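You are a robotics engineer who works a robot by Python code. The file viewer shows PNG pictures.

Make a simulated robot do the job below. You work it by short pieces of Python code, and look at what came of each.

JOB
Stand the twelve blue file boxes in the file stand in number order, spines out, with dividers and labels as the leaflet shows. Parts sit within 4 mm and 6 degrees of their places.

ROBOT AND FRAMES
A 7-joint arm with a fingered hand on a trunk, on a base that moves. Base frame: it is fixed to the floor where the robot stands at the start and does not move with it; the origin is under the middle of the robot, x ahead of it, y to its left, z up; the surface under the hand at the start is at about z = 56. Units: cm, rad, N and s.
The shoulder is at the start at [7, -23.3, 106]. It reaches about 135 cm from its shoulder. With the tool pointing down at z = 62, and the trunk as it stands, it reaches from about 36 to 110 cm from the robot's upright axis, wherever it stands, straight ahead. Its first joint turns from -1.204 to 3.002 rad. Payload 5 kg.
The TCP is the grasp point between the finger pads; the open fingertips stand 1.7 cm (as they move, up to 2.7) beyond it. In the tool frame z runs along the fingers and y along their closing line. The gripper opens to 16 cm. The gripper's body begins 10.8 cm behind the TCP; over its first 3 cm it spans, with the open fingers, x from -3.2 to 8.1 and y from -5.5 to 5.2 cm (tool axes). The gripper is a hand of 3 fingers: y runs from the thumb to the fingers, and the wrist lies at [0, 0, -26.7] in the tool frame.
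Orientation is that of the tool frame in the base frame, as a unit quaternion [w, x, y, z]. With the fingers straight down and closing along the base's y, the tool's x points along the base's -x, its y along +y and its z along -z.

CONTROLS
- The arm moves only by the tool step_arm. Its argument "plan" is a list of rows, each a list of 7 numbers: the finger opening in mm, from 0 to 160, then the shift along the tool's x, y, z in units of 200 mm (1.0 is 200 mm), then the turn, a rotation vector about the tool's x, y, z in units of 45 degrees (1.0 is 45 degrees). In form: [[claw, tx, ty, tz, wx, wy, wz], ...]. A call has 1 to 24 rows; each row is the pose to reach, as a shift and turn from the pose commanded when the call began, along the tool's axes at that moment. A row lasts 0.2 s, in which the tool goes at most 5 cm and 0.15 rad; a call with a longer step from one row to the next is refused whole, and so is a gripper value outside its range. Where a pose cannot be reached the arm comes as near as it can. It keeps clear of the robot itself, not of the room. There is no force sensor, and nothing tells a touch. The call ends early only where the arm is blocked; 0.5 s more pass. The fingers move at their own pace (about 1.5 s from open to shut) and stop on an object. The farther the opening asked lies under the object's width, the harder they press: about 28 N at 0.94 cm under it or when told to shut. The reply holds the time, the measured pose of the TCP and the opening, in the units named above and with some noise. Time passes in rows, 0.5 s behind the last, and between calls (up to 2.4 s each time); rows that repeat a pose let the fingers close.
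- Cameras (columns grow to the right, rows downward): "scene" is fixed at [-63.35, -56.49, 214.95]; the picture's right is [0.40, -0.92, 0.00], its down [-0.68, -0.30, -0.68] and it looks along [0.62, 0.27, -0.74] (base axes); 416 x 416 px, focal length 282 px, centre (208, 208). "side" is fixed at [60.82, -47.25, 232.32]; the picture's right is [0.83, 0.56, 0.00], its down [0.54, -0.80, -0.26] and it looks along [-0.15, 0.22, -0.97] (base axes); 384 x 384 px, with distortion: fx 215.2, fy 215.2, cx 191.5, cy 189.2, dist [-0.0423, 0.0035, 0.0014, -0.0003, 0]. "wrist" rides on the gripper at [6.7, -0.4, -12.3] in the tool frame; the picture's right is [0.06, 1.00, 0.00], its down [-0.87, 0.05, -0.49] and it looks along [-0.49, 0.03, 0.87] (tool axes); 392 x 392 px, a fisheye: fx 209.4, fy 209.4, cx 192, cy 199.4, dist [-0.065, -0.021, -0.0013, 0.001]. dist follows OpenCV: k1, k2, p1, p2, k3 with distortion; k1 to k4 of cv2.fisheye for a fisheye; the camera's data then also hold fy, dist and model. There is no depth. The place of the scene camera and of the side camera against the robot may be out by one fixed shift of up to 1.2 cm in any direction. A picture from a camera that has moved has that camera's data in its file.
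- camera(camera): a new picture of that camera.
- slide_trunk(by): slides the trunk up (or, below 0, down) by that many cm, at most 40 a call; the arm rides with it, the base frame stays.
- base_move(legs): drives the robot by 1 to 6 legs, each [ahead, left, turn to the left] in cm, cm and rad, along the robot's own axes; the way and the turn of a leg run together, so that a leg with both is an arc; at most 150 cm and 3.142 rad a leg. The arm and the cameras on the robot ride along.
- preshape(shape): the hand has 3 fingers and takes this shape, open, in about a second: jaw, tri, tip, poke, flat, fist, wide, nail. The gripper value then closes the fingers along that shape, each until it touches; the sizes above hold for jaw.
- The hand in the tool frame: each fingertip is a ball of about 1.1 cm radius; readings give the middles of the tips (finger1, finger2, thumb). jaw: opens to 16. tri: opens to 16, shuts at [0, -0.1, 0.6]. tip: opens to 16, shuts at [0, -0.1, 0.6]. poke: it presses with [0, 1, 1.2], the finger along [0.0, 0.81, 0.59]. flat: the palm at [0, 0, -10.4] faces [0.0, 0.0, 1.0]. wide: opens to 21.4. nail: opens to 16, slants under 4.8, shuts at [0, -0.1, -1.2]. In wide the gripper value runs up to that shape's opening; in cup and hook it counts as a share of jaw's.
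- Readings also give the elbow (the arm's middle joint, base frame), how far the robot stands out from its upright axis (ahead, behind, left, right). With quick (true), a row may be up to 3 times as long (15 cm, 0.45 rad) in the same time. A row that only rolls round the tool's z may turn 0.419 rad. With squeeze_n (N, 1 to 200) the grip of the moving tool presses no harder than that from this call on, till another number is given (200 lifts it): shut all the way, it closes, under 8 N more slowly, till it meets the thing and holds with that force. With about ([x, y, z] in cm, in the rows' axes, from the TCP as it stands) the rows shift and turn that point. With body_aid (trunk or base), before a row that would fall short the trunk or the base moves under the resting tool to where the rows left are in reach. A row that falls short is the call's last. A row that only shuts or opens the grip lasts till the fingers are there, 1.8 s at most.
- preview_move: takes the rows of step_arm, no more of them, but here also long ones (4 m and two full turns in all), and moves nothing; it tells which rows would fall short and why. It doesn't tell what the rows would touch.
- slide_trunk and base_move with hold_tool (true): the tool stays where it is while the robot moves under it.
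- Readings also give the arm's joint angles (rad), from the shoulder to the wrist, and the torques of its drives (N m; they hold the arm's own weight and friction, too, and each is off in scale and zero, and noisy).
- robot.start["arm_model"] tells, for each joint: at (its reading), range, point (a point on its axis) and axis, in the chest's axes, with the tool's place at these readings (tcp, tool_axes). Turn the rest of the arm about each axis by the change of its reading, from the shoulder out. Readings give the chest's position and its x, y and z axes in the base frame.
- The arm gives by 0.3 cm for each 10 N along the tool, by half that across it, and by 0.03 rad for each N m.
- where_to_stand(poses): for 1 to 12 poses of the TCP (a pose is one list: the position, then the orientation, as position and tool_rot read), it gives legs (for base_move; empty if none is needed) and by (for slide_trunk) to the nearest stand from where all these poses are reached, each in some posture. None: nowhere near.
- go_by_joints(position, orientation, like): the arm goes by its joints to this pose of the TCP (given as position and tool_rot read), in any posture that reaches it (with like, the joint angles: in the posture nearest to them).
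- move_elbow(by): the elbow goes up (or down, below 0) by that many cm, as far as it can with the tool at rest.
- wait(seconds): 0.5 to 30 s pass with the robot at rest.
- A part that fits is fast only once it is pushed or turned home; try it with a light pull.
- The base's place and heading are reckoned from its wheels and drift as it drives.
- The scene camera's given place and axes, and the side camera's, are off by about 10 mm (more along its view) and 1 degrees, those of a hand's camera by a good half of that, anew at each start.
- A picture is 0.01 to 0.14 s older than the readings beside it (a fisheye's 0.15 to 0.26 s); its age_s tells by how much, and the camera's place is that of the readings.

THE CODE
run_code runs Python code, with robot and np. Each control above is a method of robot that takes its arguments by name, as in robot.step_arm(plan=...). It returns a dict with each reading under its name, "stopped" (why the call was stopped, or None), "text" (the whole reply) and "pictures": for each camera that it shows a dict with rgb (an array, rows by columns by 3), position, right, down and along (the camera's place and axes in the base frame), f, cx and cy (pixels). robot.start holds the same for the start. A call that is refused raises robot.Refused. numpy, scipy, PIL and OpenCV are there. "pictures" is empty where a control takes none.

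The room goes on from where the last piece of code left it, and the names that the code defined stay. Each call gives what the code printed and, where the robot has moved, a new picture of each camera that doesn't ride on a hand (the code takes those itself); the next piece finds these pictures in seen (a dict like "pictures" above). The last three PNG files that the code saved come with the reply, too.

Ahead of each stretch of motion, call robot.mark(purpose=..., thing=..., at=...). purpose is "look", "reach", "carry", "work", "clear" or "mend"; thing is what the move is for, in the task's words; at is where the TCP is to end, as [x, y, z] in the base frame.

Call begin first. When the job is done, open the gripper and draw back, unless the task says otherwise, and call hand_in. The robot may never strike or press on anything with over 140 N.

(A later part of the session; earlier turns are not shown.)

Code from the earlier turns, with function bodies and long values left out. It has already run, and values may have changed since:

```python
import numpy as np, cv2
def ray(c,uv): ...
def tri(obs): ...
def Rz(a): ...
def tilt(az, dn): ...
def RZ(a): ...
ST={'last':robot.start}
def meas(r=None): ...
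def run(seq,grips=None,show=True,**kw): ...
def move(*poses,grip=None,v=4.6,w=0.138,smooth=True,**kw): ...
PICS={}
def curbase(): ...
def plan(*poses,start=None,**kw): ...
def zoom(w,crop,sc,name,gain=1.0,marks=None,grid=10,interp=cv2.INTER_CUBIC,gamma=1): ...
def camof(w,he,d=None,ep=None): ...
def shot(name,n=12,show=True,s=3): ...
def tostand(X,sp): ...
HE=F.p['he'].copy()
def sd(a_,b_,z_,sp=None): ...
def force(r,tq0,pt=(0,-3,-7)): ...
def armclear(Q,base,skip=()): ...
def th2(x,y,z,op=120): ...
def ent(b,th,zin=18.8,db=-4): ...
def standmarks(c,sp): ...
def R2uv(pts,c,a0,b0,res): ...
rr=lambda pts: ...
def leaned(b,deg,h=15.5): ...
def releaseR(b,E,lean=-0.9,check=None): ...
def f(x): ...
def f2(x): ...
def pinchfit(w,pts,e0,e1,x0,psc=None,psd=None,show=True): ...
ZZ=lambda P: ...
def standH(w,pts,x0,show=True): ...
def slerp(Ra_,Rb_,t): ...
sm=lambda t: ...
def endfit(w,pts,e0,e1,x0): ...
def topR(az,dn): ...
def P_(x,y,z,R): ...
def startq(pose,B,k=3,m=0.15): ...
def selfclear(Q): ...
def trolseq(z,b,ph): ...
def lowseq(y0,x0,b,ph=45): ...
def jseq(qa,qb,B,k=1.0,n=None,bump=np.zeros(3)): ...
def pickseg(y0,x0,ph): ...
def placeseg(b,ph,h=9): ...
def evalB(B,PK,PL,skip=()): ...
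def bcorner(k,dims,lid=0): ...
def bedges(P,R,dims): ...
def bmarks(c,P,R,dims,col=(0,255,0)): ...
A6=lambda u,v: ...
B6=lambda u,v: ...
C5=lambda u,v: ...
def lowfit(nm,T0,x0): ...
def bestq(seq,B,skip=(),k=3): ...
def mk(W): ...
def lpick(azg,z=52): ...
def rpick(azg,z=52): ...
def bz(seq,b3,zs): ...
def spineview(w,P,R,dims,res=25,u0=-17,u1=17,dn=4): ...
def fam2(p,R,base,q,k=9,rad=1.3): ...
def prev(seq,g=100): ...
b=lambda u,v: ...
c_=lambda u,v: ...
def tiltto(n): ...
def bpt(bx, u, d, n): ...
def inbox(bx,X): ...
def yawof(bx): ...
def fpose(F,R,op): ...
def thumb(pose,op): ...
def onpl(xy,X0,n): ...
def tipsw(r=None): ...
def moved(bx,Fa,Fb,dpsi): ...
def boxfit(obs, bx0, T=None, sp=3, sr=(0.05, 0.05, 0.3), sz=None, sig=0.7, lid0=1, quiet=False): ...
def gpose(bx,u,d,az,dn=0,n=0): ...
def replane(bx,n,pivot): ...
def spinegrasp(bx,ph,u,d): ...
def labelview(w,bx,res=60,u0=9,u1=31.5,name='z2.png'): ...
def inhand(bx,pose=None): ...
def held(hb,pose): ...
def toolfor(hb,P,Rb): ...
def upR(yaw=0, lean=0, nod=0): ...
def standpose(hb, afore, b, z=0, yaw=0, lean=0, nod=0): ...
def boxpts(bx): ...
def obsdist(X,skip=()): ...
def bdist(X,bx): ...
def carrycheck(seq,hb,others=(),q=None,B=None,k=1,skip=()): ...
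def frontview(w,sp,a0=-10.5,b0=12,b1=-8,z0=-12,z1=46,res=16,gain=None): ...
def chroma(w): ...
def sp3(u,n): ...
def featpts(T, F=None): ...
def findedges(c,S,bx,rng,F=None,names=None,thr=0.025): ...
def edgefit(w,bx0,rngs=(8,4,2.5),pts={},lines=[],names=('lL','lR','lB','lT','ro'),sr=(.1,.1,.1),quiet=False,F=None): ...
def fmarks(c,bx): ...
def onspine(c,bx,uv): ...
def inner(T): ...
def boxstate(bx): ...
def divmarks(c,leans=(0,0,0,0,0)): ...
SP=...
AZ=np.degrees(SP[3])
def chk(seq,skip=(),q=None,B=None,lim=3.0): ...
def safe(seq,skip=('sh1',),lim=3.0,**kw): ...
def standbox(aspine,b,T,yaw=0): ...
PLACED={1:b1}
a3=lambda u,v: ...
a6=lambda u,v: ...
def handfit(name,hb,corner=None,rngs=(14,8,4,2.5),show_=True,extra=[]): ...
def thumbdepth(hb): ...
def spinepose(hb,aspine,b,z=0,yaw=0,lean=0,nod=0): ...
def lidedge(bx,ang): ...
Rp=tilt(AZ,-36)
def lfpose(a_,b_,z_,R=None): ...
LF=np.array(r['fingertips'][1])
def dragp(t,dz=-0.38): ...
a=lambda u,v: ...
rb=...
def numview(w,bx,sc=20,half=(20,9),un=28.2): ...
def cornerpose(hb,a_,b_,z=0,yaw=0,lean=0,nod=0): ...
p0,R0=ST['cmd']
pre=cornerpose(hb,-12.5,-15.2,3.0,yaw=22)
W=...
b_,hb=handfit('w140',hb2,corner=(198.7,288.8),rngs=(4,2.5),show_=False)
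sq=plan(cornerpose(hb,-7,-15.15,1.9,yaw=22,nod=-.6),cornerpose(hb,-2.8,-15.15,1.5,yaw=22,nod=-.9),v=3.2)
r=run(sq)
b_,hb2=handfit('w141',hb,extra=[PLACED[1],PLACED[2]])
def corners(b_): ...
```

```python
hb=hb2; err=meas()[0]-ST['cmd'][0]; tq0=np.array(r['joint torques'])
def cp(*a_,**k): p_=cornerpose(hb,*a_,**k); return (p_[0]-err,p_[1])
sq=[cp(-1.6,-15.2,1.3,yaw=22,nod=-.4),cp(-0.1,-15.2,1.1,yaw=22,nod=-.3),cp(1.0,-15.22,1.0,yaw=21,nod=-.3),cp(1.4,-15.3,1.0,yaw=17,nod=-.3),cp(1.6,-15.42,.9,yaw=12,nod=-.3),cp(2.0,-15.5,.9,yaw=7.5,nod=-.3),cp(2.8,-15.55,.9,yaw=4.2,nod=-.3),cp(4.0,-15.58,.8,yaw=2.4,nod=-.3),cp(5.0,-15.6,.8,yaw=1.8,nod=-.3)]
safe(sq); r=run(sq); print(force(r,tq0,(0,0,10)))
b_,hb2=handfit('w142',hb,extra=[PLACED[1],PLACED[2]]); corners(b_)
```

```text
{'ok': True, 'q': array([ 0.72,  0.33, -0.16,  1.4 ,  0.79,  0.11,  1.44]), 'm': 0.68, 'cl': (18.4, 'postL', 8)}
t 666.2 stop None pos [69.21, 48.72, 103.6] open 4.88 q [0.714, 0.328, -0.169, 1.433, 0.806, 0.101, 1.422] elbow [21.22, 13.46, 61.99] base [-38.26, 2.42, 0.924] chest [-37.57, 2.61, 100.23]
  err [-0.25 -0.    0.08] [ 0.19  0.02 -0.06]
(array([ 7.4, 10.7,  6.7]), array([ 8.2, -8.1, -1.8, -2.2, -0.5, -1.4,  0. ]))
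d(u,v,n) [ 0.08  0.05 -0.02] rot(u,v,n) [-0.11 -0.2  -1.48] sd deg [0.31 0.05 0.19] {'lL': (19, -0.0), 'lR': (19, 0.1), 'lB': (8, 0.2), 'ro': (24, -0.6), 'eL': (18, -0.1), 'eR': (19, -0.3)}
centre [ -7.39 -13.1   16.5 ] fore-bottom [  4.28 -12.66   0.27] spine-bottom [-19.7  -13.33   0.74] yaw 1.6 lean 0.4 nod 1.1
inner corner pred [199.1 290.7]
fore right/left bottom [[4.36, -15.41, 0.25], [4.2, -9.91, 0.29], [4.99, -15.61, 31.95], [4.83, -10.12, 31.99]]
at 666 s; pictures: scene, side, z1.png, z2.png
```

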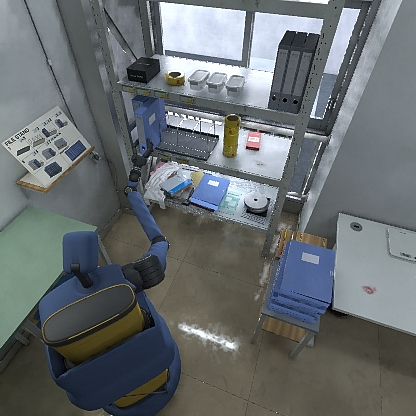

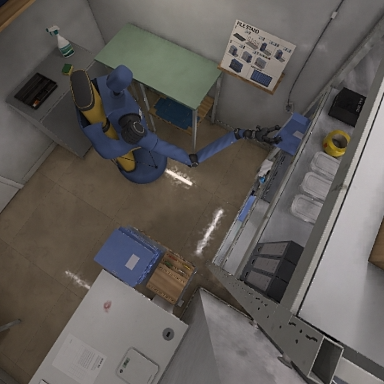

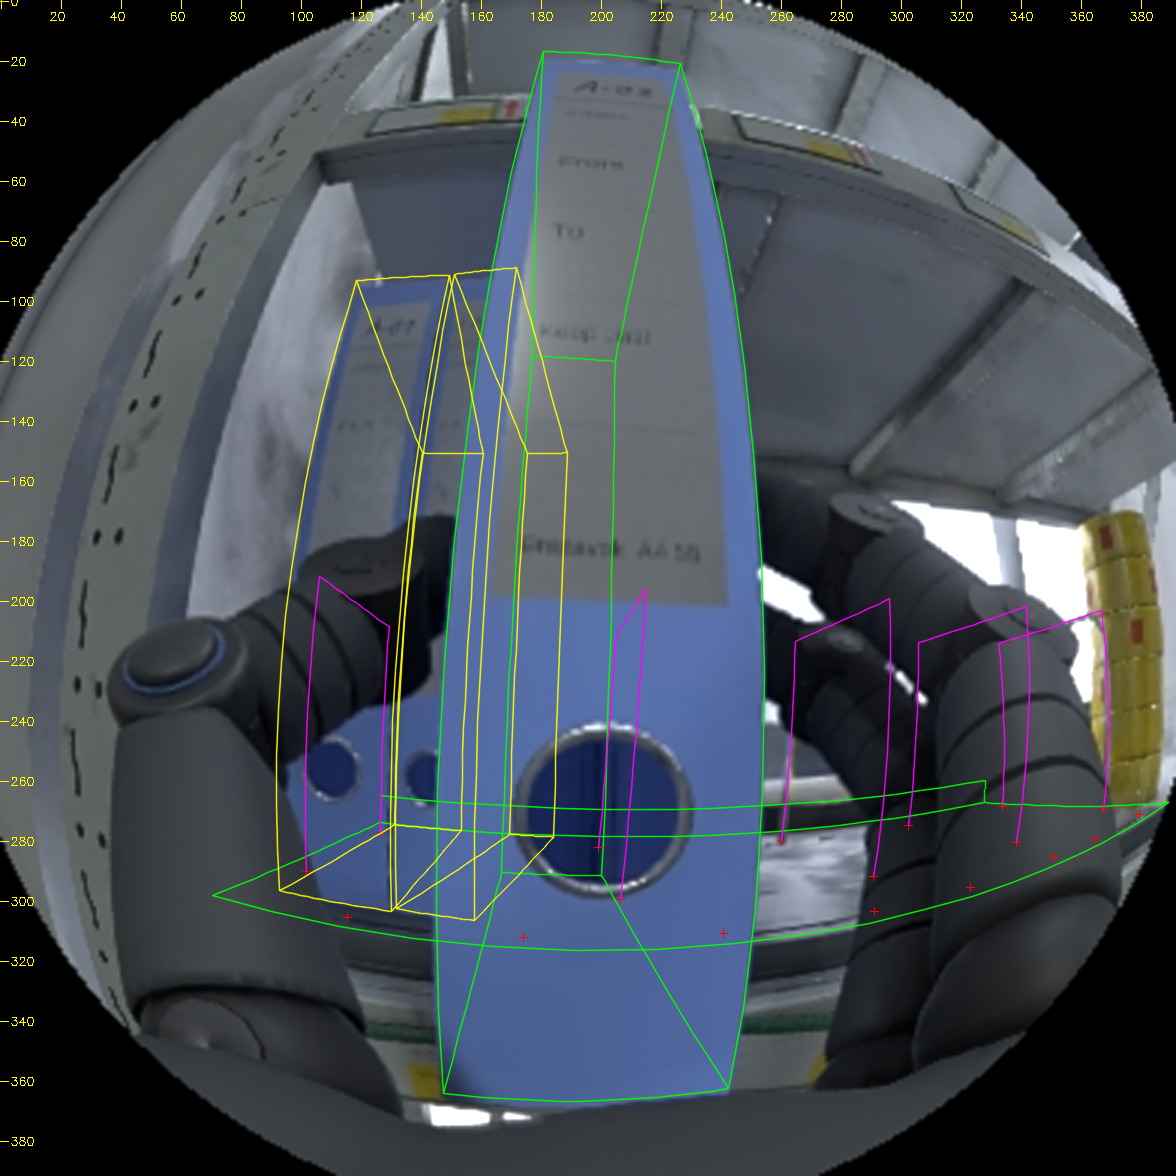

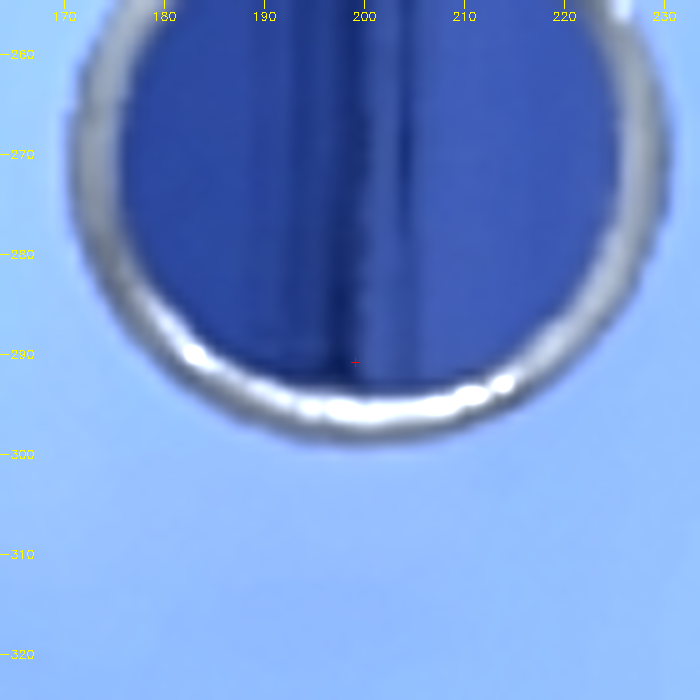

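```python
hb=hb2; err=(meas()[0]-ST['cmd'][0])*0.6; dth=thumbdepth(hb); print(dth); tq0=np.array(r['joint torques'])
def spp(*a_,**k): p_=spinepose(hb,*a_,**k); return (p_[0]-err,p_[1])
sq=plan(spp(-16.5,-13.25,0.6,yaw=1.3,nod=-.5),spp(-11.5,-13.15,0.5,yaw=1.2,nod=-.6),spp(-5.5-dth,-13.1,0.15,yaw=1.0,nod=-.3),v=2.0); safe(sq); r=run(sq)
b_,hb2=handfit('w143',hb,extra=[PLACED[1],PLACED[2]]); corners(b_); print(tostand(tipsw(),SP))
```

```text
2.8346137948858825
{'ok': True, 'q': array([ 0.88,  0.33, -0.11,  1.05,  0.71,  0.3 ,  1.57]), 'm': 0.68, 'cl': (12.0, 'postL', 6)}
t 668.0 stop None pos [80.31, 49.75, 102.99] open 4.87 q [0.866, 0.344, -0.133, 1.091, 0.742, 0.269, 1.569] elbow [25.22, 17.06, 68.85] base [-38.26, 2.42, 0.922] chest [-37.31, 2.46, 100.11]
  err [-0.07 -0.09  0.01] [ 0.44 -0.12  0.07]
d(u,v,n) [-0.01 -0.01 -0.11] rot(u,v,n) [-0.3  -0.7   0.41] sd deg [0.46 0.05 0.18] {'lL': (19, -0.1), 'lR': (19, -0.3), 'lB': (8, 0.1), 'ro': (24, -0.4), 'eL': (2, 0.0), 'eR': (20, -0.3)}
centre [  3.63 -13.01  16.23] fore-bottom [ 15.86 -12.57   0.41] spine-bottom [ -8.13 -12.87   0.05] yaw 0.7 lean 1.0 nod -0.9
inner corner pred [198.4 289.9]
fore right/left bottom [[15.9, -15.32, 0.36], [15.83, -9.83, 0.46], [15.43, -15.89, 32.06], [15.36, -10.39, 32.15]]
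[[ -6.48 -16.71  12.32]
 [ -4.4  -16.54  10.1 ]
 [ -5.47  -9.48  11.13]]
at 668 s; pictures: scene, side, z1.png, z2.png
```

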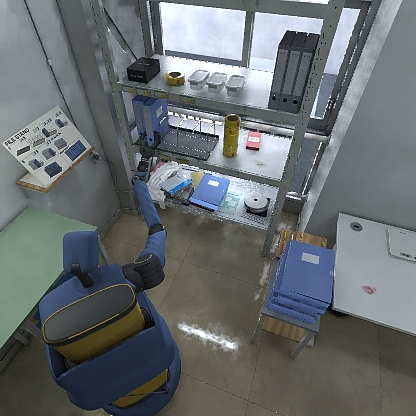

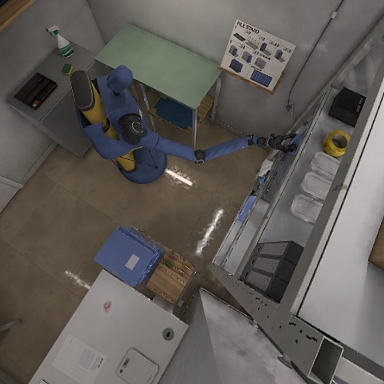

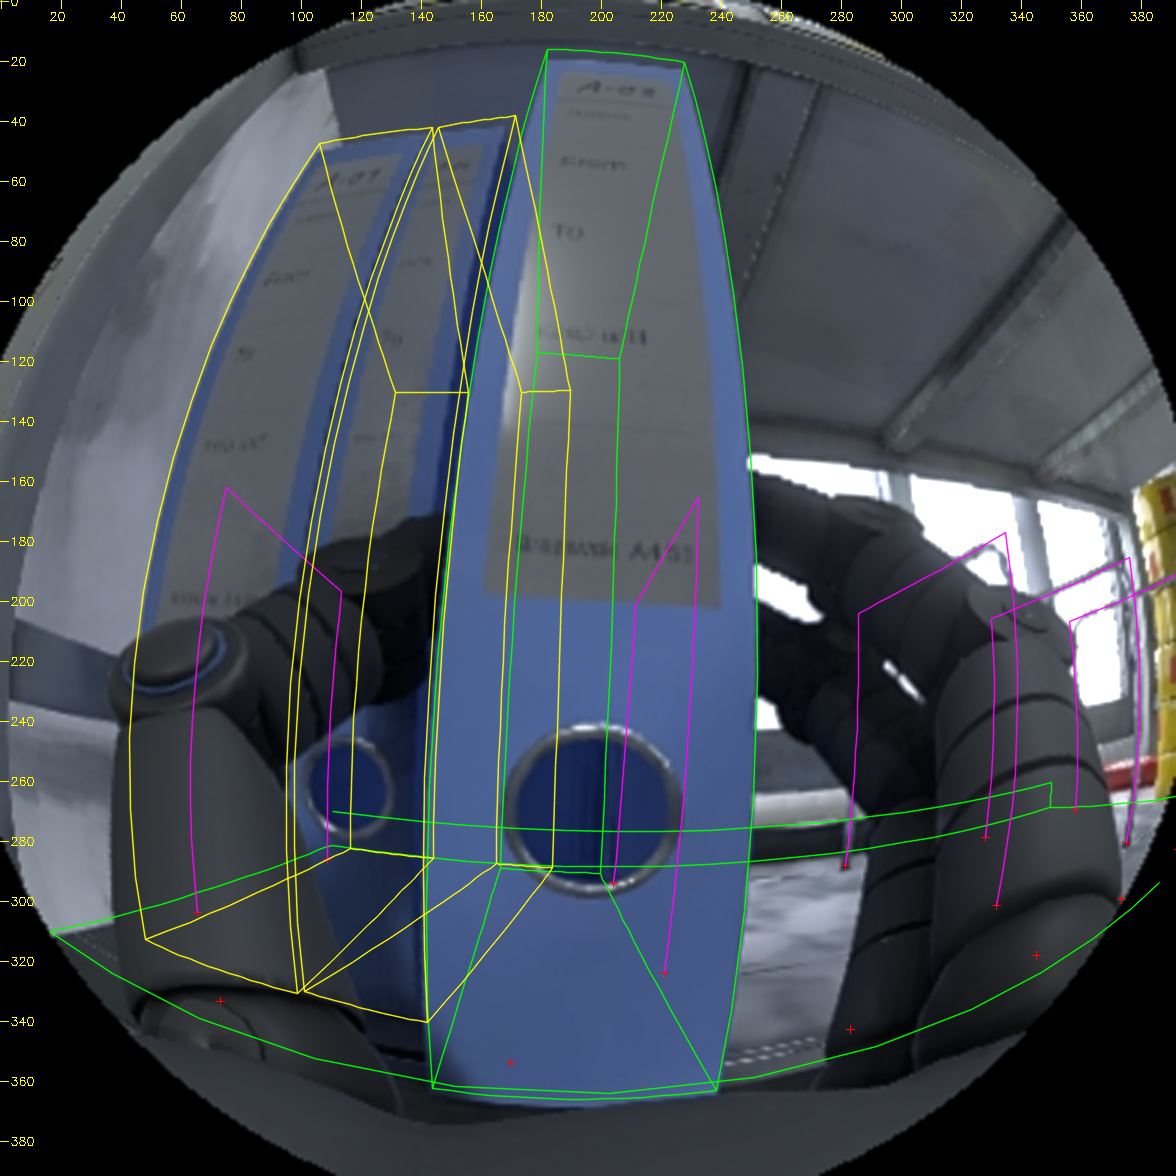

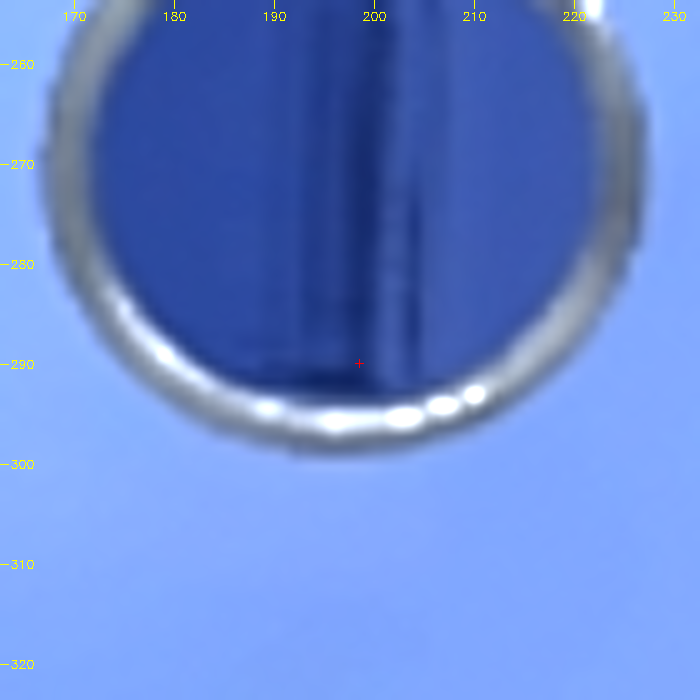

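```python
def releasepush(aspine,b0,b1,T,nm,dn=None,afin=-4.22,h=10.3):
    global Rp,LF
    c0=ST['cmd']; pitch=np.degrees(np.arcsin(c0[1][2,2])); Rp=tilt(AZ,-min(pitch,40)); LF=np.array([-1.5,1.55,0.6]); op=T*10+18
    r=run([c0],[op],show=False)
    back=lfpose(aspine-1.9,b0,h); mid=(c0[0]+RZ(SP[3])@[-3.0,0,0],slerp(c0[1],Rp,.6)); s1=[(c0[0]+RZ(SP[3])@[-1.2,0,0],slerp(c0[1],Rp,.25)),mid,((mid[0]+back[0])/2+RZ(SP[3])@[-0.7,0,0],Rp),back]; safe(s1)
    robot.mark(purpose='work',thing='file box %s (push it home)'%nm,at=[float(x) for x in lfpose(afin-1,b1,h)[0]])
    r=run(s1+[back],[op,op,op,op,8],show=False); err=meas()[0]-ST['cmd'][0]; LF=np.array(r['fingertips'][1]); print('before push',tostand(tipsw(),SP).round(2).tolist())
    p2=lfpose(afin-1.0,b1,h); p2=(p2[0]-err*[0.5,1,1],p2[1]); sq=plan(p2,v=1.4); safe(sq); tq0=np.array(r['joint torques'])
    r=run(sq); print('after push',tostand(tipsw(),SP).round(2).tolist(),force(r,tq0,LF)[0]); return r
NOM={1:-3.25,2:-8.0,3:-12.75,4:-19.25,5:-24,6:-27.75,7:-32.25,8:-36,9:-39.75,10:-44.25,11:-48,12:-51.75}; TH={k:(5.5 if k in(1,3,4) else 3.5) for k in NOM}
def rowfit(name,ks,show_=True,crop=(30,10,360,375),sc=3.2):
    w=PICS[name] if name in PICS else shot(name,show=False); c=camof(w,HE); mk_=[]
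    for k in ks:
        b0=PLACED.get(k) or standbox(-4.25,NOM[k],TH[k]); b0=standbox(*tostand(b0[0]+b0[1]@[-16,12,0],SP)[0][:2],TH[k])
        b_=edgefit(w,b0,rngs=(6,4,2.5),names=('lL','lR','lT','ro'),sr=(.01,.02,.004),quiet=True); PLACED[k]=b_; s_=tostand(b_[0]+b_[1]@[-16,12,0],SP)[0]; t_=tostand(b_[0]+b_[1]@[16,12,0],SP)[0]
        print(k,'spine bottom a %.2f b %.2f (off %+.2f) z %.2f | top off %+.2f'%(s_[0],s_[1],s_[1]-NOM[k],s_[2],t_[1]-NOM[k])); mk_+=fmarks(c,b_)
    if show_: zoom(w,crop,sc,'z1.png',marks=mk_+standmarks(c,SP)+divmarks(c,(0,3,3,3,-3)),gain=1.5,grid=20)
r=releasepush(-8.15,-13.3,-13.25,5.5,'A-03'); rowfit('w144',(1,2,3))
```

```text
{'ok': True, 'q': array([ 0.8 ,  0.31, -0.14,  1.25,  0.76,  0.14,  1.48]), 'm': 0.71, 'cl': (12.5, 'postL', 0)}
before push [[-11.85, -13.21, 12.61], [-9.94, -13.18, 10.36], [-11.01, -10.31, 11.35]]
{'ok': True, 'q': array([ 0.87,  0.32, -0.13,  1.1 ,  0.73,  0.2 ,  1.54]), 'm': 0.71, 'cl': (11.5, 'postL', 4)}
t 673.9 stop None pos [79.3, 50.81, 103.14] open 0.84 q [0.86, 0.326, -0.133, 1.143, 0.738, 0.175, 1.517] elbow [24.39, 17.86, 68.21] base [-38.26, 2.41, 0.922] chest [-37.34, 2.45, 100.14]
  err [-0.08 -0.19 -0.04] [ 0.04  0.06 -0.14]
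after push [[-7.29, -13.43, 12.5], [-5.38, -13.4, 10.25], [-6.4, -10.42, 11.28]] [4.4 2.  2.9]
1 spine bottom a -4.28 b -3.08 (off +0.17) z -0.25 | top off +0.19
2 spine bottom a -4.38 b -7.59 (off +0.41) z -0.20 | top off +0.63
3 spine bottom a -4.15 b -12.57 (off +0.18) z -0.22 | top off +0.31
at 674 s; pictures: scene, side, z1.png
```

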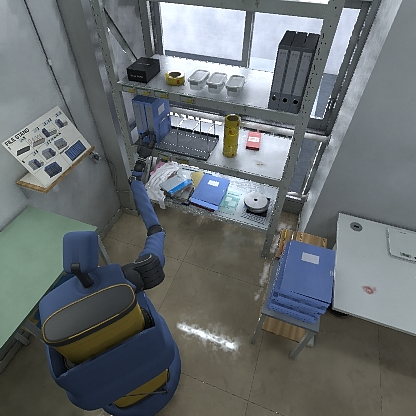

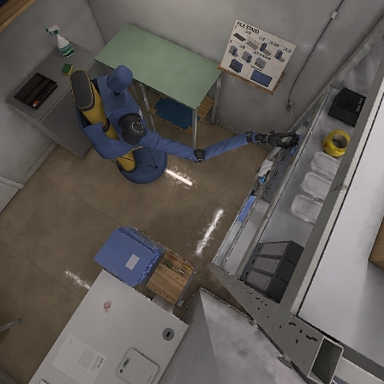

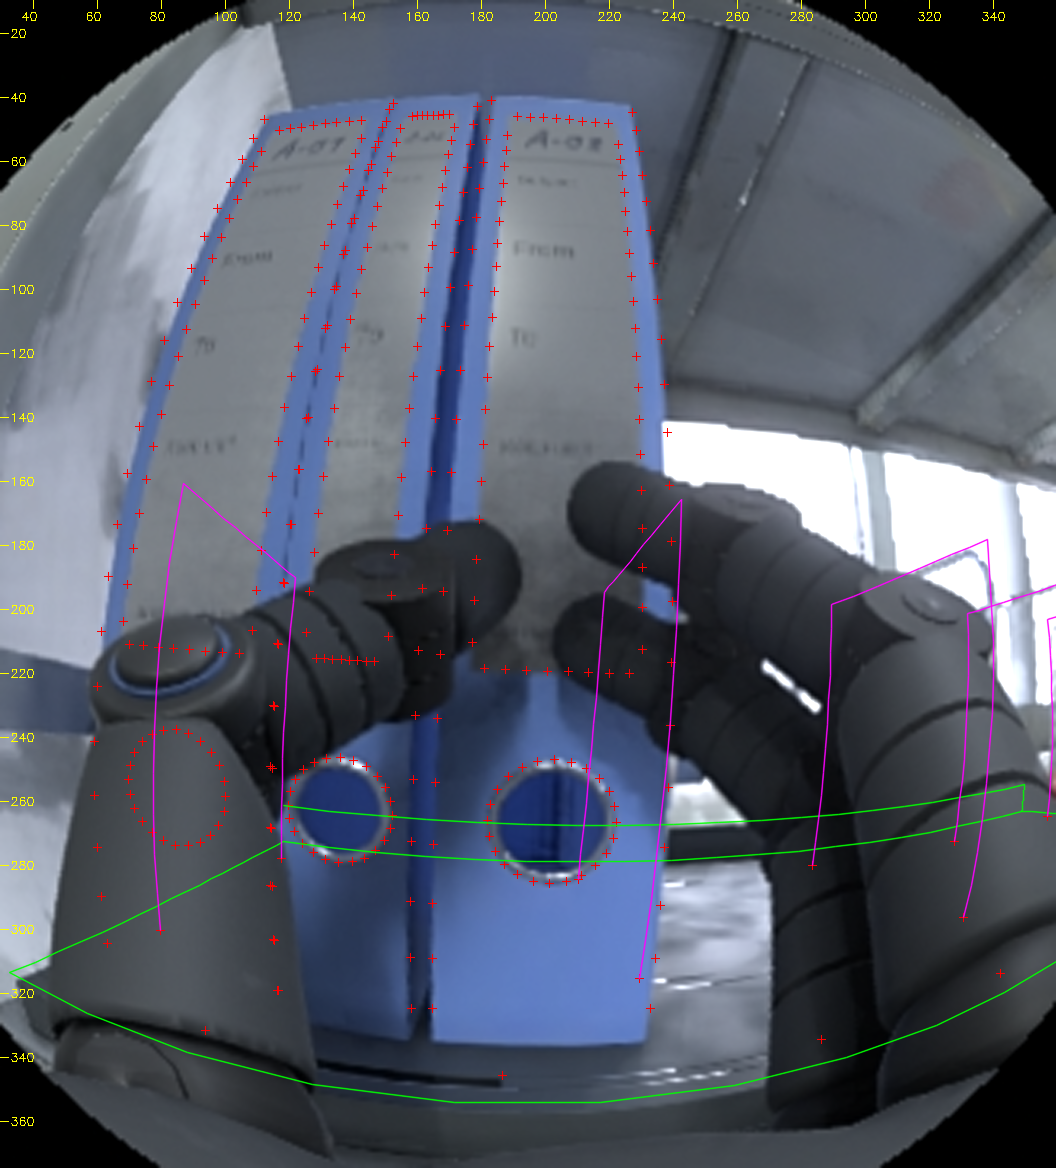

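```python
w=PICS['w144']; c=camof(w,HE); b3=PLACED[3]
def foreb(c,uv,T,side=1,a_=19.55):   # stand b of the box's middle at its fore end, from the inner corner seen through the hole
    o_=tostand(c['position'],SP)[0]; d=RZ(-SP[3])@ray(c,uv)[0]; X=o_+d*(a_-o_[0])/d[0]; return X[1]+side*(T/2-0.2),X[2]
zoom(w,(175,240,230,295),14,'z1.png',gain=2.2); print(foreb(c,(205.3,275),5.5))
gpre=gpose(rb,-3,3.0,-4); c0=ST['cmd']; print(gpre[0],rb[0]+rb[1]@bcorner('BS-',rb[2]))
```

```text
(np.float64(-13.078722376052148), np.float64(0.851150033255907))
[76.66 17.48 47.99] [80.02 20.84 45.53]
at 674 s; pictures: z1.png
```

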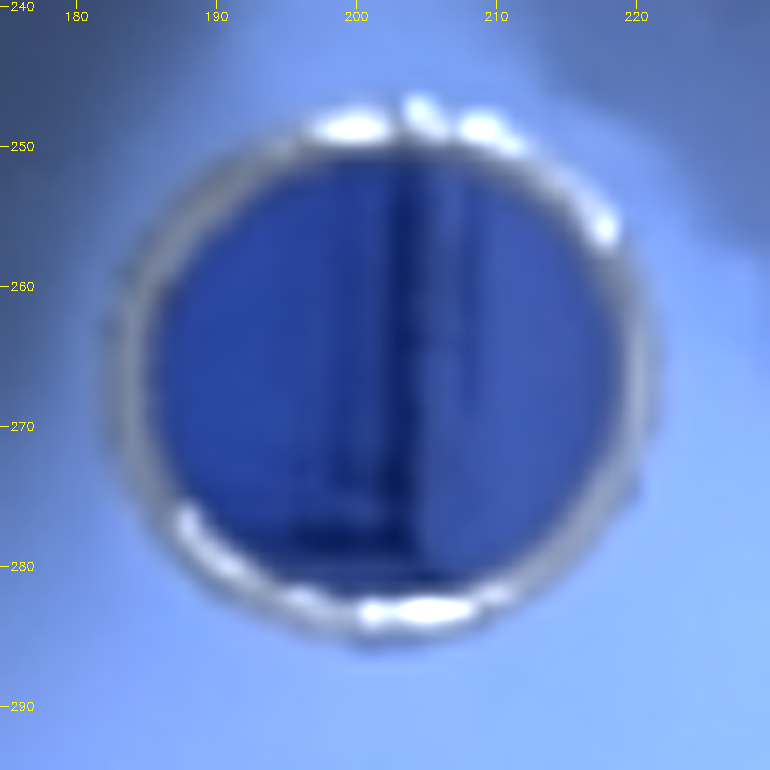

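```python
bx=rb; nL=bx[1][:,2]; T_=tiltto(nL); OP=100
R0=T_@topR(0,51); F0=bpt(bx,7.3,4.5,0.9); p0=fpose(F0,R0,OP); print(p0[0],thumb(p0,OP),inbox(bx,thumb(p0,OP)))
hov=fpose(F0+1.6*nL+[-0.8,0,0],R0,OP); c0=ST['cmd']
W=[(c0[0]+Rz(SP[3])@[-9,-2,0],c0[1]),P_(63,36,93,slerp(c0[1],R0,.25)),P_(63,22,72,slerp(c0[1],R0,.68)),P_(74,17,55,slerp(c0[1],R0,.95)),hov]
sq=plan(*W); o=safe(sq,skip=('sh1',)); HP_=np.array([[1.5,6.5,.6],[-1.5,6.5,.6],[0,-6.5,.6],[0,7,-5],[0,-7,-5],[8,0,-12],[0,5,-12]]); print(len(sq),[obsdist(p_[0]+HP_@p_[1].T)[0] for p_ in sq]); print(o['Q'][-1],armclear(o['Q'],curbase())[0].round(),[bdist(p_[0]+HP_@p_[1].T,rb) for p_ in sq[-8:]])
robot.mark(purpose='reach',thing='last file box of the right pile',at=[float(x) for x in p0[0]])
r=run(sq,[8]*3+[OP]*(len(sq)-3)); tq0=np.array(r['joint torques'])
w=shot('w145',show=False); c=camof(w,HE)
zoom(w,(40,0,340,330),4,'z1.png',marks=bmarks(c,*rb),gain=1.2); print(inbox(bx,tipsw()))
```

```text
[82.36 16.49 48.11] [77.87 16.88 43.82] [-2.4  4.  -6.8]
{'ok': True, 'q': array([ 0.39,  0.94, -0.09,  1.3 , -0.85, -0.96,  1.78]), 'm': 0.43, 'cl': (12.7, 'postL', 0)}
21 [8.3, 9.9, 11.5, 11.8, 12.1, 12.3, 12.1, 11.9, 11.9, 11.8, 11.6, 11.6, 11.9, 13.0, 14.4, 15.5, 16.7, 13.0, 8.8, 6.1, 4.9]
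[ 0.39  0.94 -0.09  1.3  -0.85 -0.96  1.78] [ 4.  9. 13. 16. 19. 21. 22. 22. 22. 23. 23. 23. 20. 20. 21. 19. 17. 17. 16. 14. 13.] [23.7, 20.3, 16.4, 12.1, 8.1, 5.2, 3.5, 2.7]
t 679.1 stop None pos [81.74, 16.24, 49.85] open 9.84 q [0.335, 0.789, 0.171, 1.349, -0.792, -1.11, 1.524] elbow [26.75, -17.11, 64.58] base [-38.25, 2.41, 0.922] chest [-37.39, 2.19, 100.1]
  err [ 0.17 -0.11  0.15] [ 0.16 -0.02  0.1 ]
[[ 6.7  3.   2.5]
 [ 6.6  6.1  2.7]
 [-3.   4.  -5. ]]
at 679 s; pictures: scene, side, z1.png
```

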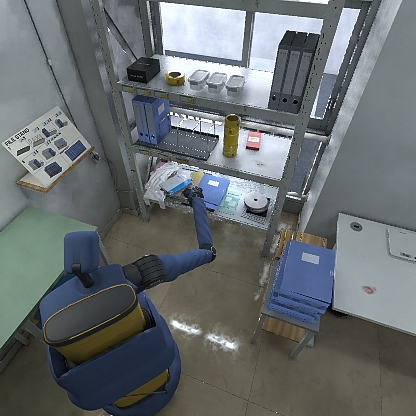

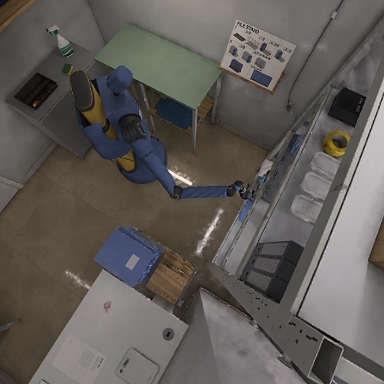

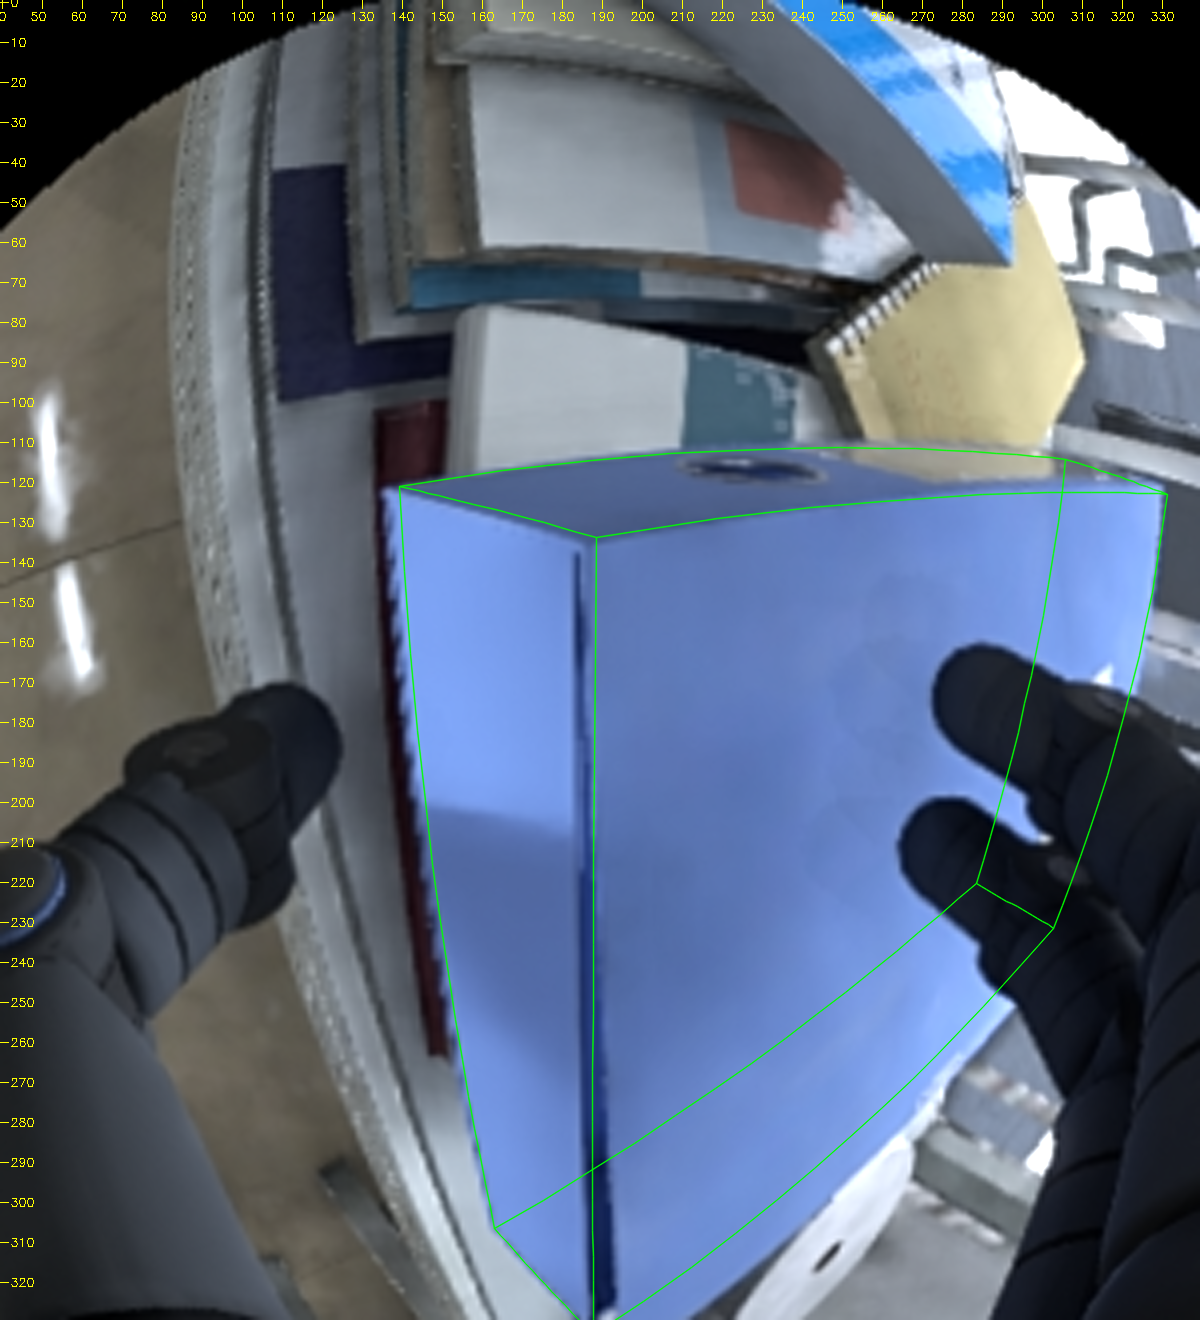

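```python
robot.mark(purpose='work',thing='last file box of the right pile (pull its corner out)',at=[76,16,47])
r=move(fpose(F0-0.75*nL,R0,OP),v=0.9); print(r['fingertips'],force(r,tq0,(0,6.2,0.6))); print(inbox(bx,tipsw()),tipsw()[2])
w=shot('w146',show=False); c=camof(w,HE)
zoom(w,(40,0,340,330),4,'z1.png',marks=bmarks(c,*rb),gain=1.2);
```

```text
t 680.2 stop None pos [82.28, 16.55, 48.0] open 10.05 q [0.333, 0.798, 0.12, 1.314, -0.716, -1.072, 1.492] elbow [27.02, -17.21, 64.61] base [-38.26, 2.42, 0.922] chest [-37.49, 2.22, 100.11]
  err [-0.08 -0.01  0.64] [-0.07 -0.45 -0.  ]
[[1.43, 6.15, 0.58], [-1.57, 6.24, 0.63], [0.03, -6.16, 0.46]] (array([ 1.2, -2. , -5.6]), array([-5. , -1.2, -2.5, -3.9, -0.3, -0.4,  0.1]))
[[ 7.2  3.   0.8]
 [ 7.1  6.   0.8]
 [-2.4  3.9 -6.9]] [77.8  16.96 43.77]
at 680 s; pictures: scene, side, z1.png
```

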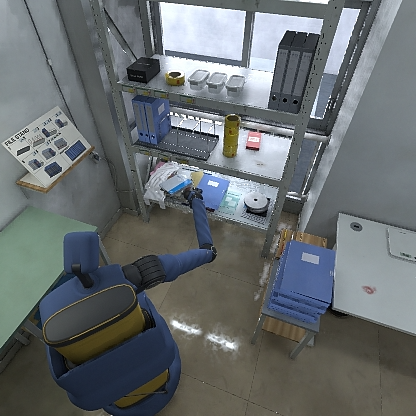

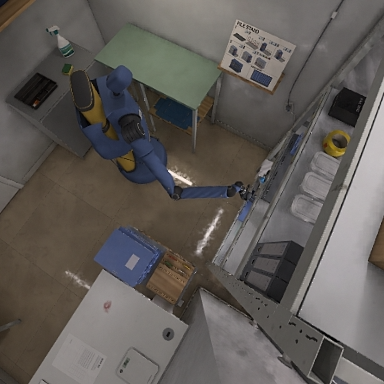

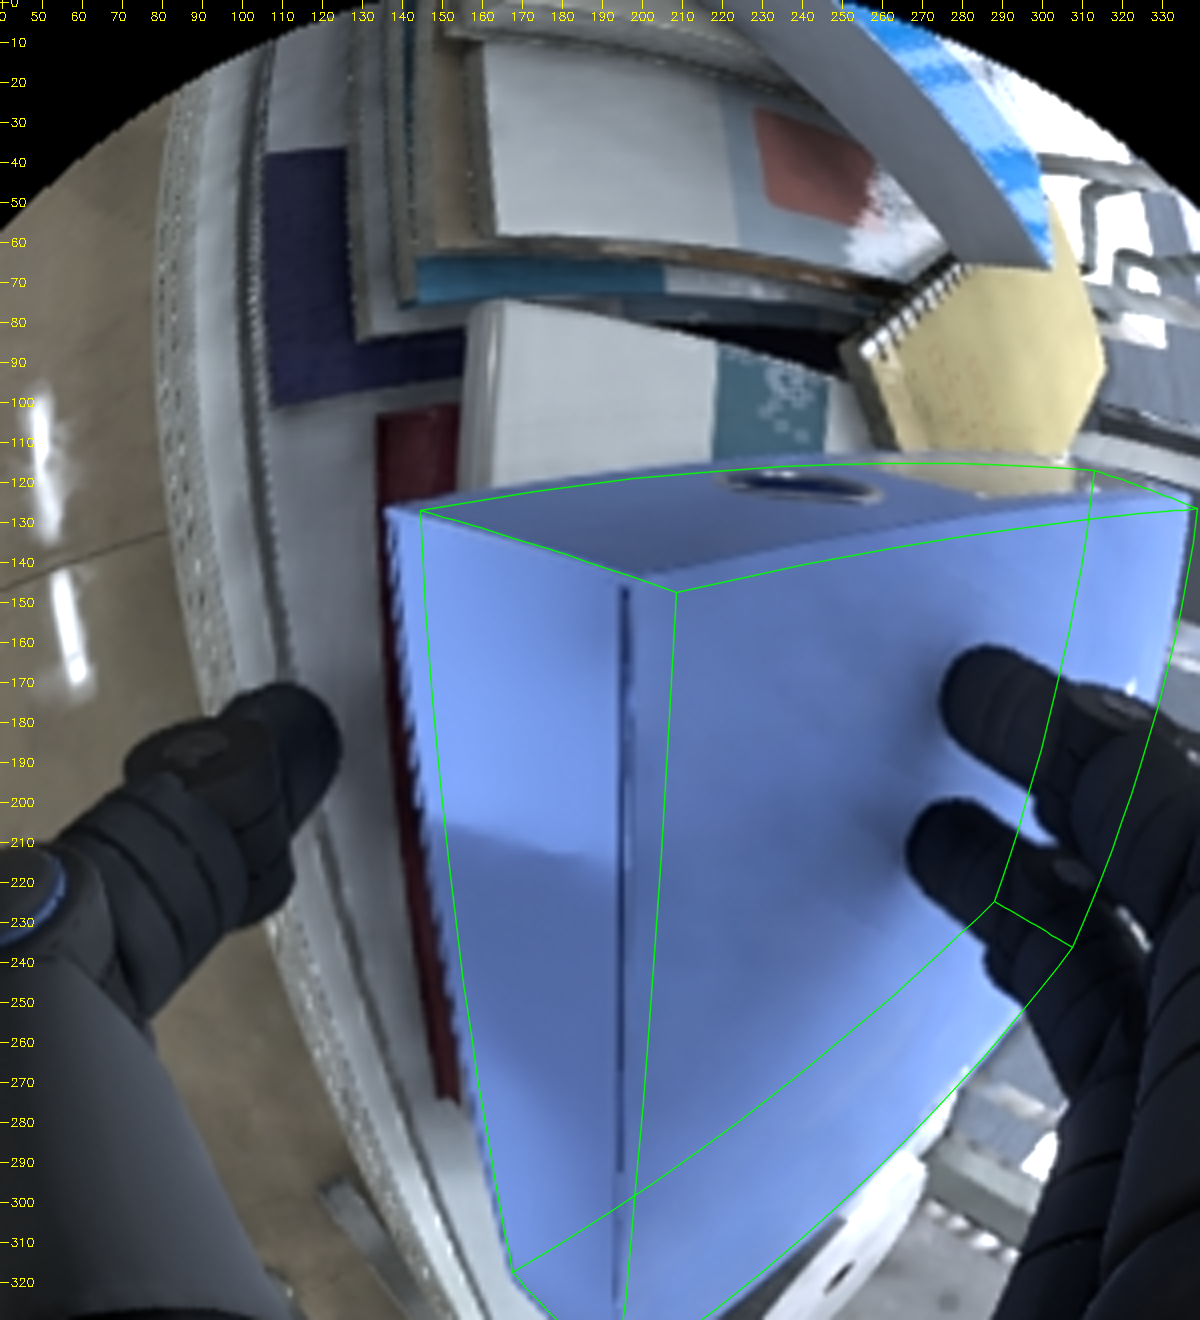

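```python
R1=T_@topR(6,48); F1=onpl(F0[:2]+[-6.6,-0.2],F0,nL)
def dragp(t): return fpose(F0*(1-t)+F1*t+(-0.85-0.1*t)*nL,slerp(R0,R1,t),OP)
sq=[dragp(t) for t in (0.04,0.14,0.28,0.44,0.6,0.76,0.89,0.97,1)]; safe(sq,skip=('sh0',))
r=run(sq); pred=moved(bx,F0,F1,6)
w=shot('w147',show=False); c=camof(w,HE)
zoom(w,(40,0,340,350),4,'z1.png',marks=bmarks(c,*pred),gain=1.2);
```

```text
{'ok': True, 'q': array([ 0.16,  0.89,  0.06,  1.48, -0.7 , -0.96,  1.62]), 'm': 0.77, 'cl': (14.7, 'sh1', 0)}
t 682.5 stop None pos [76.01, 15.78, 47.2] open 9.9 q [0.141, 0.824, 0.161, 1.52, -0.703, -1.025, 1.525] elbow [23.58, -23.75, 63.38] base [-38.26, 2.42, 0.922] chest [-37.4, 2.19, 100.04]
  err [ 0.04 -0.1   0.34] [-0.13 -0.23  0.21]
at 682 s; pictures: scene, side, z1.png
```

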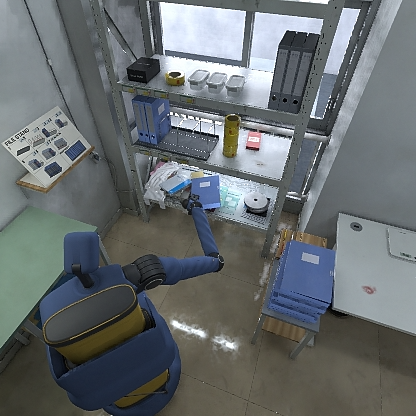

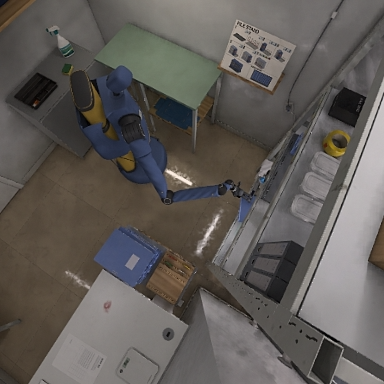

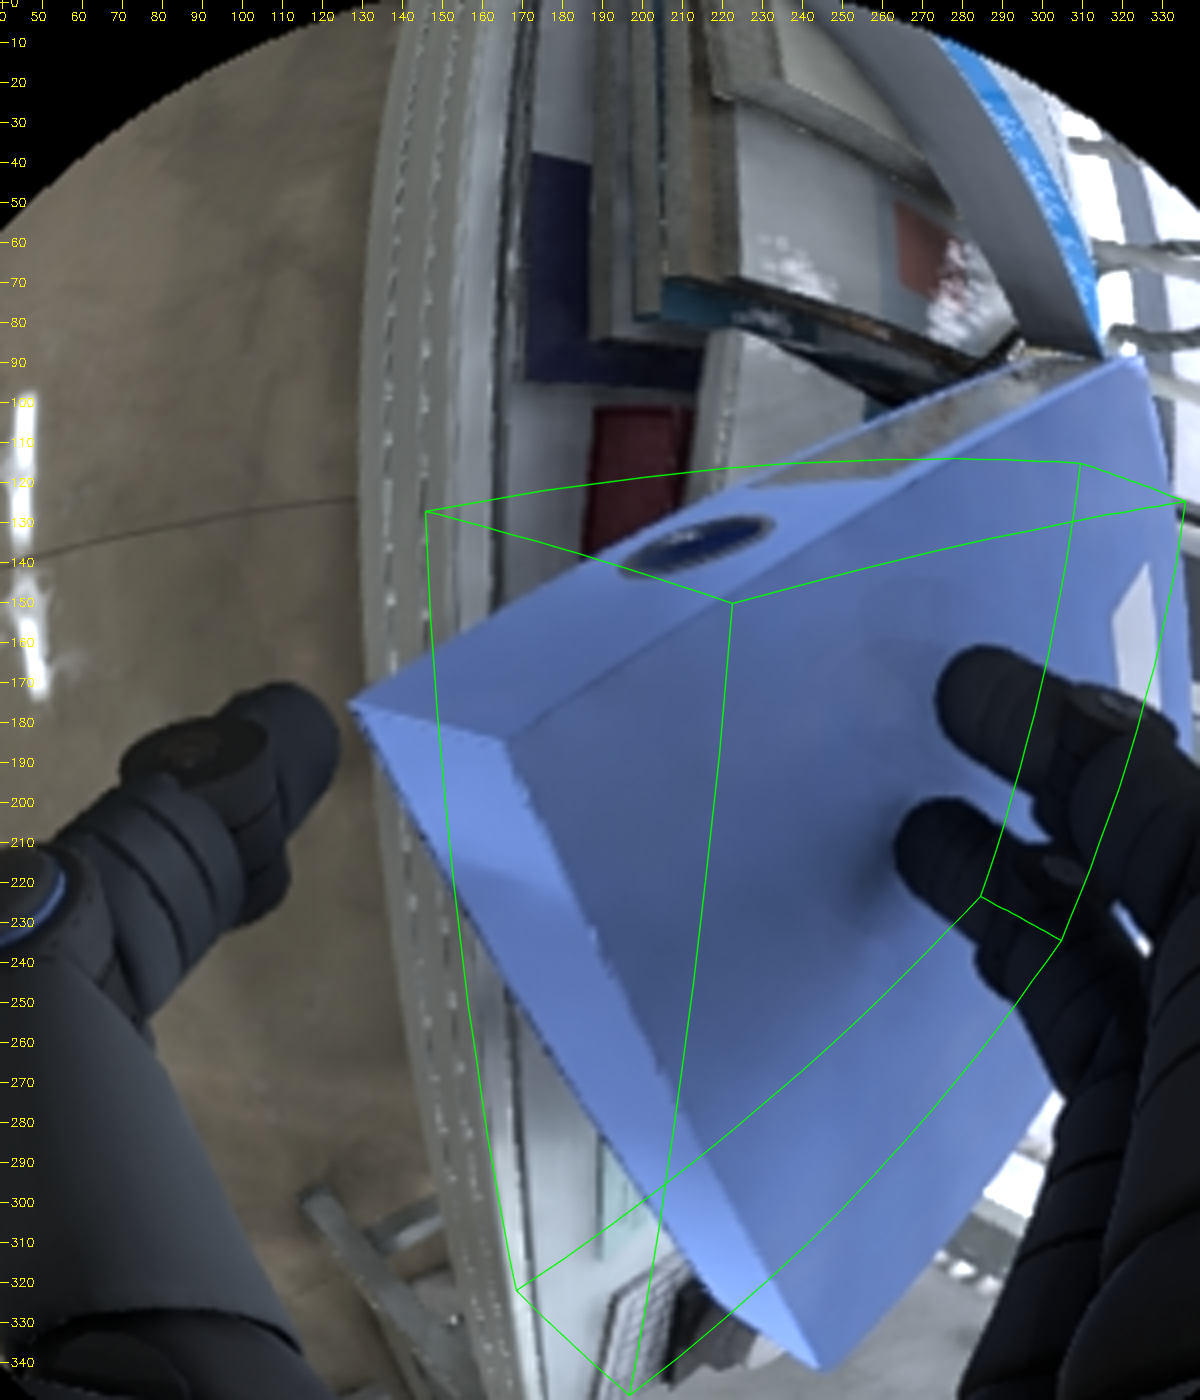

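```python
b147=boxfit([(w,{'BS-':a(346,704),'BS+':a(507,740),'TS+':a(1141,357),'BF-':a(706,1300),'BF+':a(820,1372)})],moved(bx,F0,F1,22),5.5,sr=(.08,.08,.3))
print(inbox(b147,tipsw())); 
for u_,d_ in ((11,2.8),(9,2.8),(8,2.8)):
    g=spinegrasp(b147,38,u_,d_); print(u_,g[0],thumb(g,55),tostand(thumb(g,55),SP))
zoom(w,(110,70,350,350),4,'z1.png',marks=bmarks(c,*b147),gain=1.2)
# front edges of the books: triangulate the red book's and the grey book's left front corners
c6=camof(PICS['w146'],HE); c5=camof(PICS['w135'],HE)
print('red low',tri([(c,a(594,408)),(c6,a(376,416)),(c5,a(52,383))]),'grey top',tri([(c,a(742,333)),(c6,a(507,298)),(c5,a(190,257))]))
```

```text
c [92.1 12.4 48.3] yaw 23.6 n [-0.1   0.15  0.98] lid 1.0 rms px 0.5 BS- [73.  16.5 42.9]
[[ 7.7  3.5  1.8]
 [ 6.6  6.2  1. ]
 [-1.5  0.1 -5.7]]
11 [83.46 19.   46.39] [84.33 18.14 42.59] [[ -4.21 -44.96 -49.59]]
9 [81.63 18.2  46.33] [82.5  17.34 42.54] [[ -6.1  -45.63 -49.65]]
8 [80.72 17.8  46.3 ] [81.58 16.94 42.51] [[ -7.04 -45.96 -49.68]]
red low (array([82.44, 22.55, 38.49]), [1.3170258435433368, 0.6172379108174643, 0.932919256232115]) grey top (array([83.41, 24.77, 42.67]), [1.6534693685116832, 1.6774783976191117, 0.9844748482496587])
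at 682 s; pictures: z1.png
```

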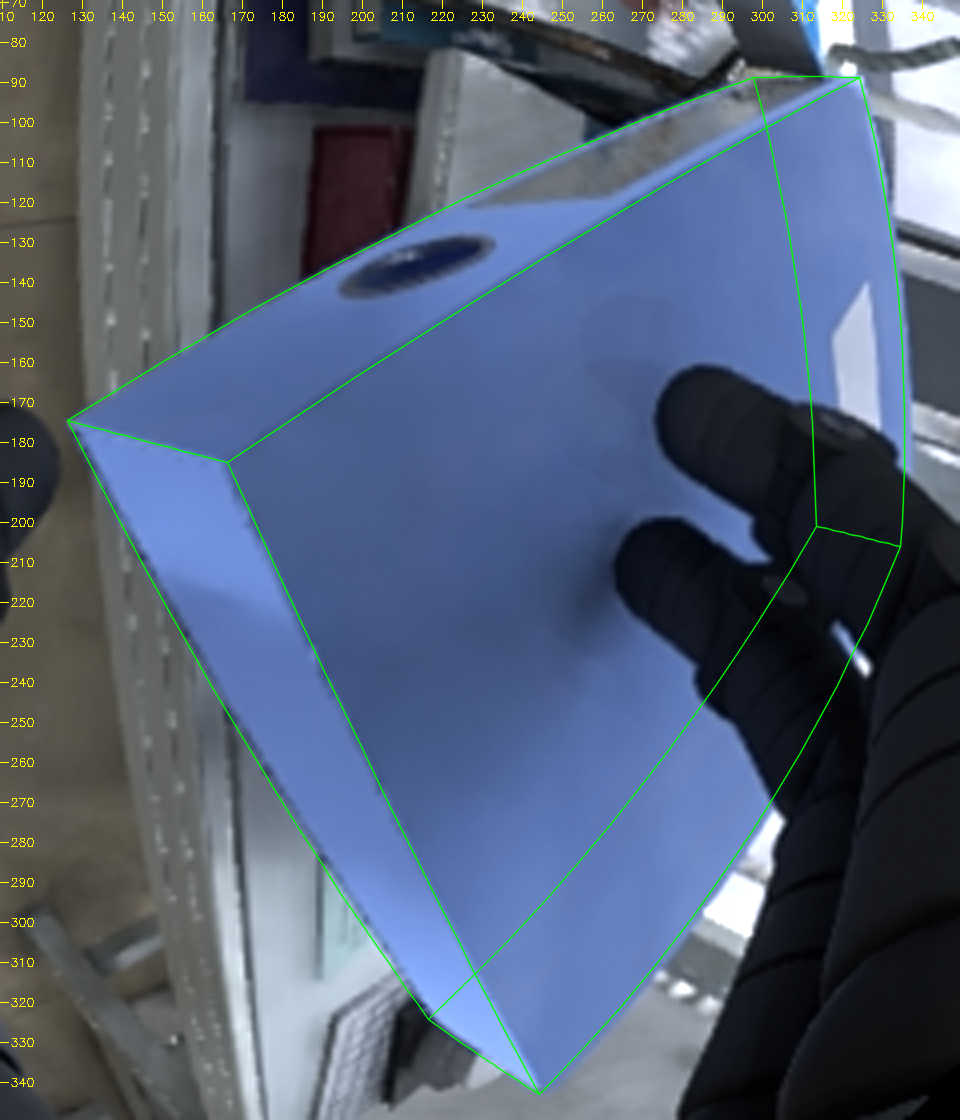

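```python
bx=replane(b147,[0,-0.09,1],[87,14,45]); print(bx[0],bx[0]+bx[1]@bcorner('BS-',bx[2]))
Fc=tipsw()[:2].mean(0); m0=fpose(Fc+[0,0,1.2],T_@topR(6,48),OP); m1=fpose(Fc+[-2.8,0,2.9],T_@topR(5,37),OP); gp=gpose(bx,-1.2,2.5,3,n=-0.3)
sq=plan(m0,m1,gp,v=2.2); safe(sq,skip=('sh0',))
for p_ in sq: print(inbox(bx,p_[0]+p_[1]@[0,6.2,.6]),inbox(bx,thumb(p_,100)),inbox(b147,thumb(p_,100)),thumb(p_,100).round(1))
```

```text
[92.39 11.78 47.3 ] [72.93 16.65 44.97]
{'ok': True, 'q': array([ 0.11,  0.89, -0.61,  1.43,  1.1 , -0.63,  0.87]), 'm': 0.37, 'cl': (20.5, 'sh1', 0)}
[7.3 3.2 1.1] [-1.6  0.4 -7.1] [-1.5  0.1 -5.1] [71.7 15.8 43.3]
[5.9 2.5 2.6] [-2.2 -0.2 -6.4] [-2.2 -0.3 -4.3] [70.8 16.  44. ]
[4.6 1.9 3.3] [-2.4 -0.5 -6.7] [-2.4 -0.7 -4.5] [70.5 16.2 43.8]
[3.5 1.6 3.8] [-2.3 -0.4 -7. ] [-2.2 -0.7 -4.9] [70.7 16.3 43.4]
[2.3 1.5 4.1] [-2.1 -0.1 -7.4] [-2.  -0.4 -5.3] [71.  16.1 43. ]
[1.2 1.6 4.1] [-1.8  0.5 -7.9] [-1.8  0.  -5.9] [71.5 15.7 42.5]
[0.  2.  3.8] [-1.5  1.4 -8.4] [-1.5  0.7 -6.7] [72.1 15.1 41.9]
[-0.8  2.3  3.4] [-1.3  2.1 -9. ] [-1.3  1.3 -7.4] [72.6 14.5 41.3]
[-1.2  2.5  3.1] [-1.2  2.5 -9.3] [-1.2  1.6 -7.7] [72.8 14.2 41. ]
at 682 s; pictures: none, as the robot has not moved
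```

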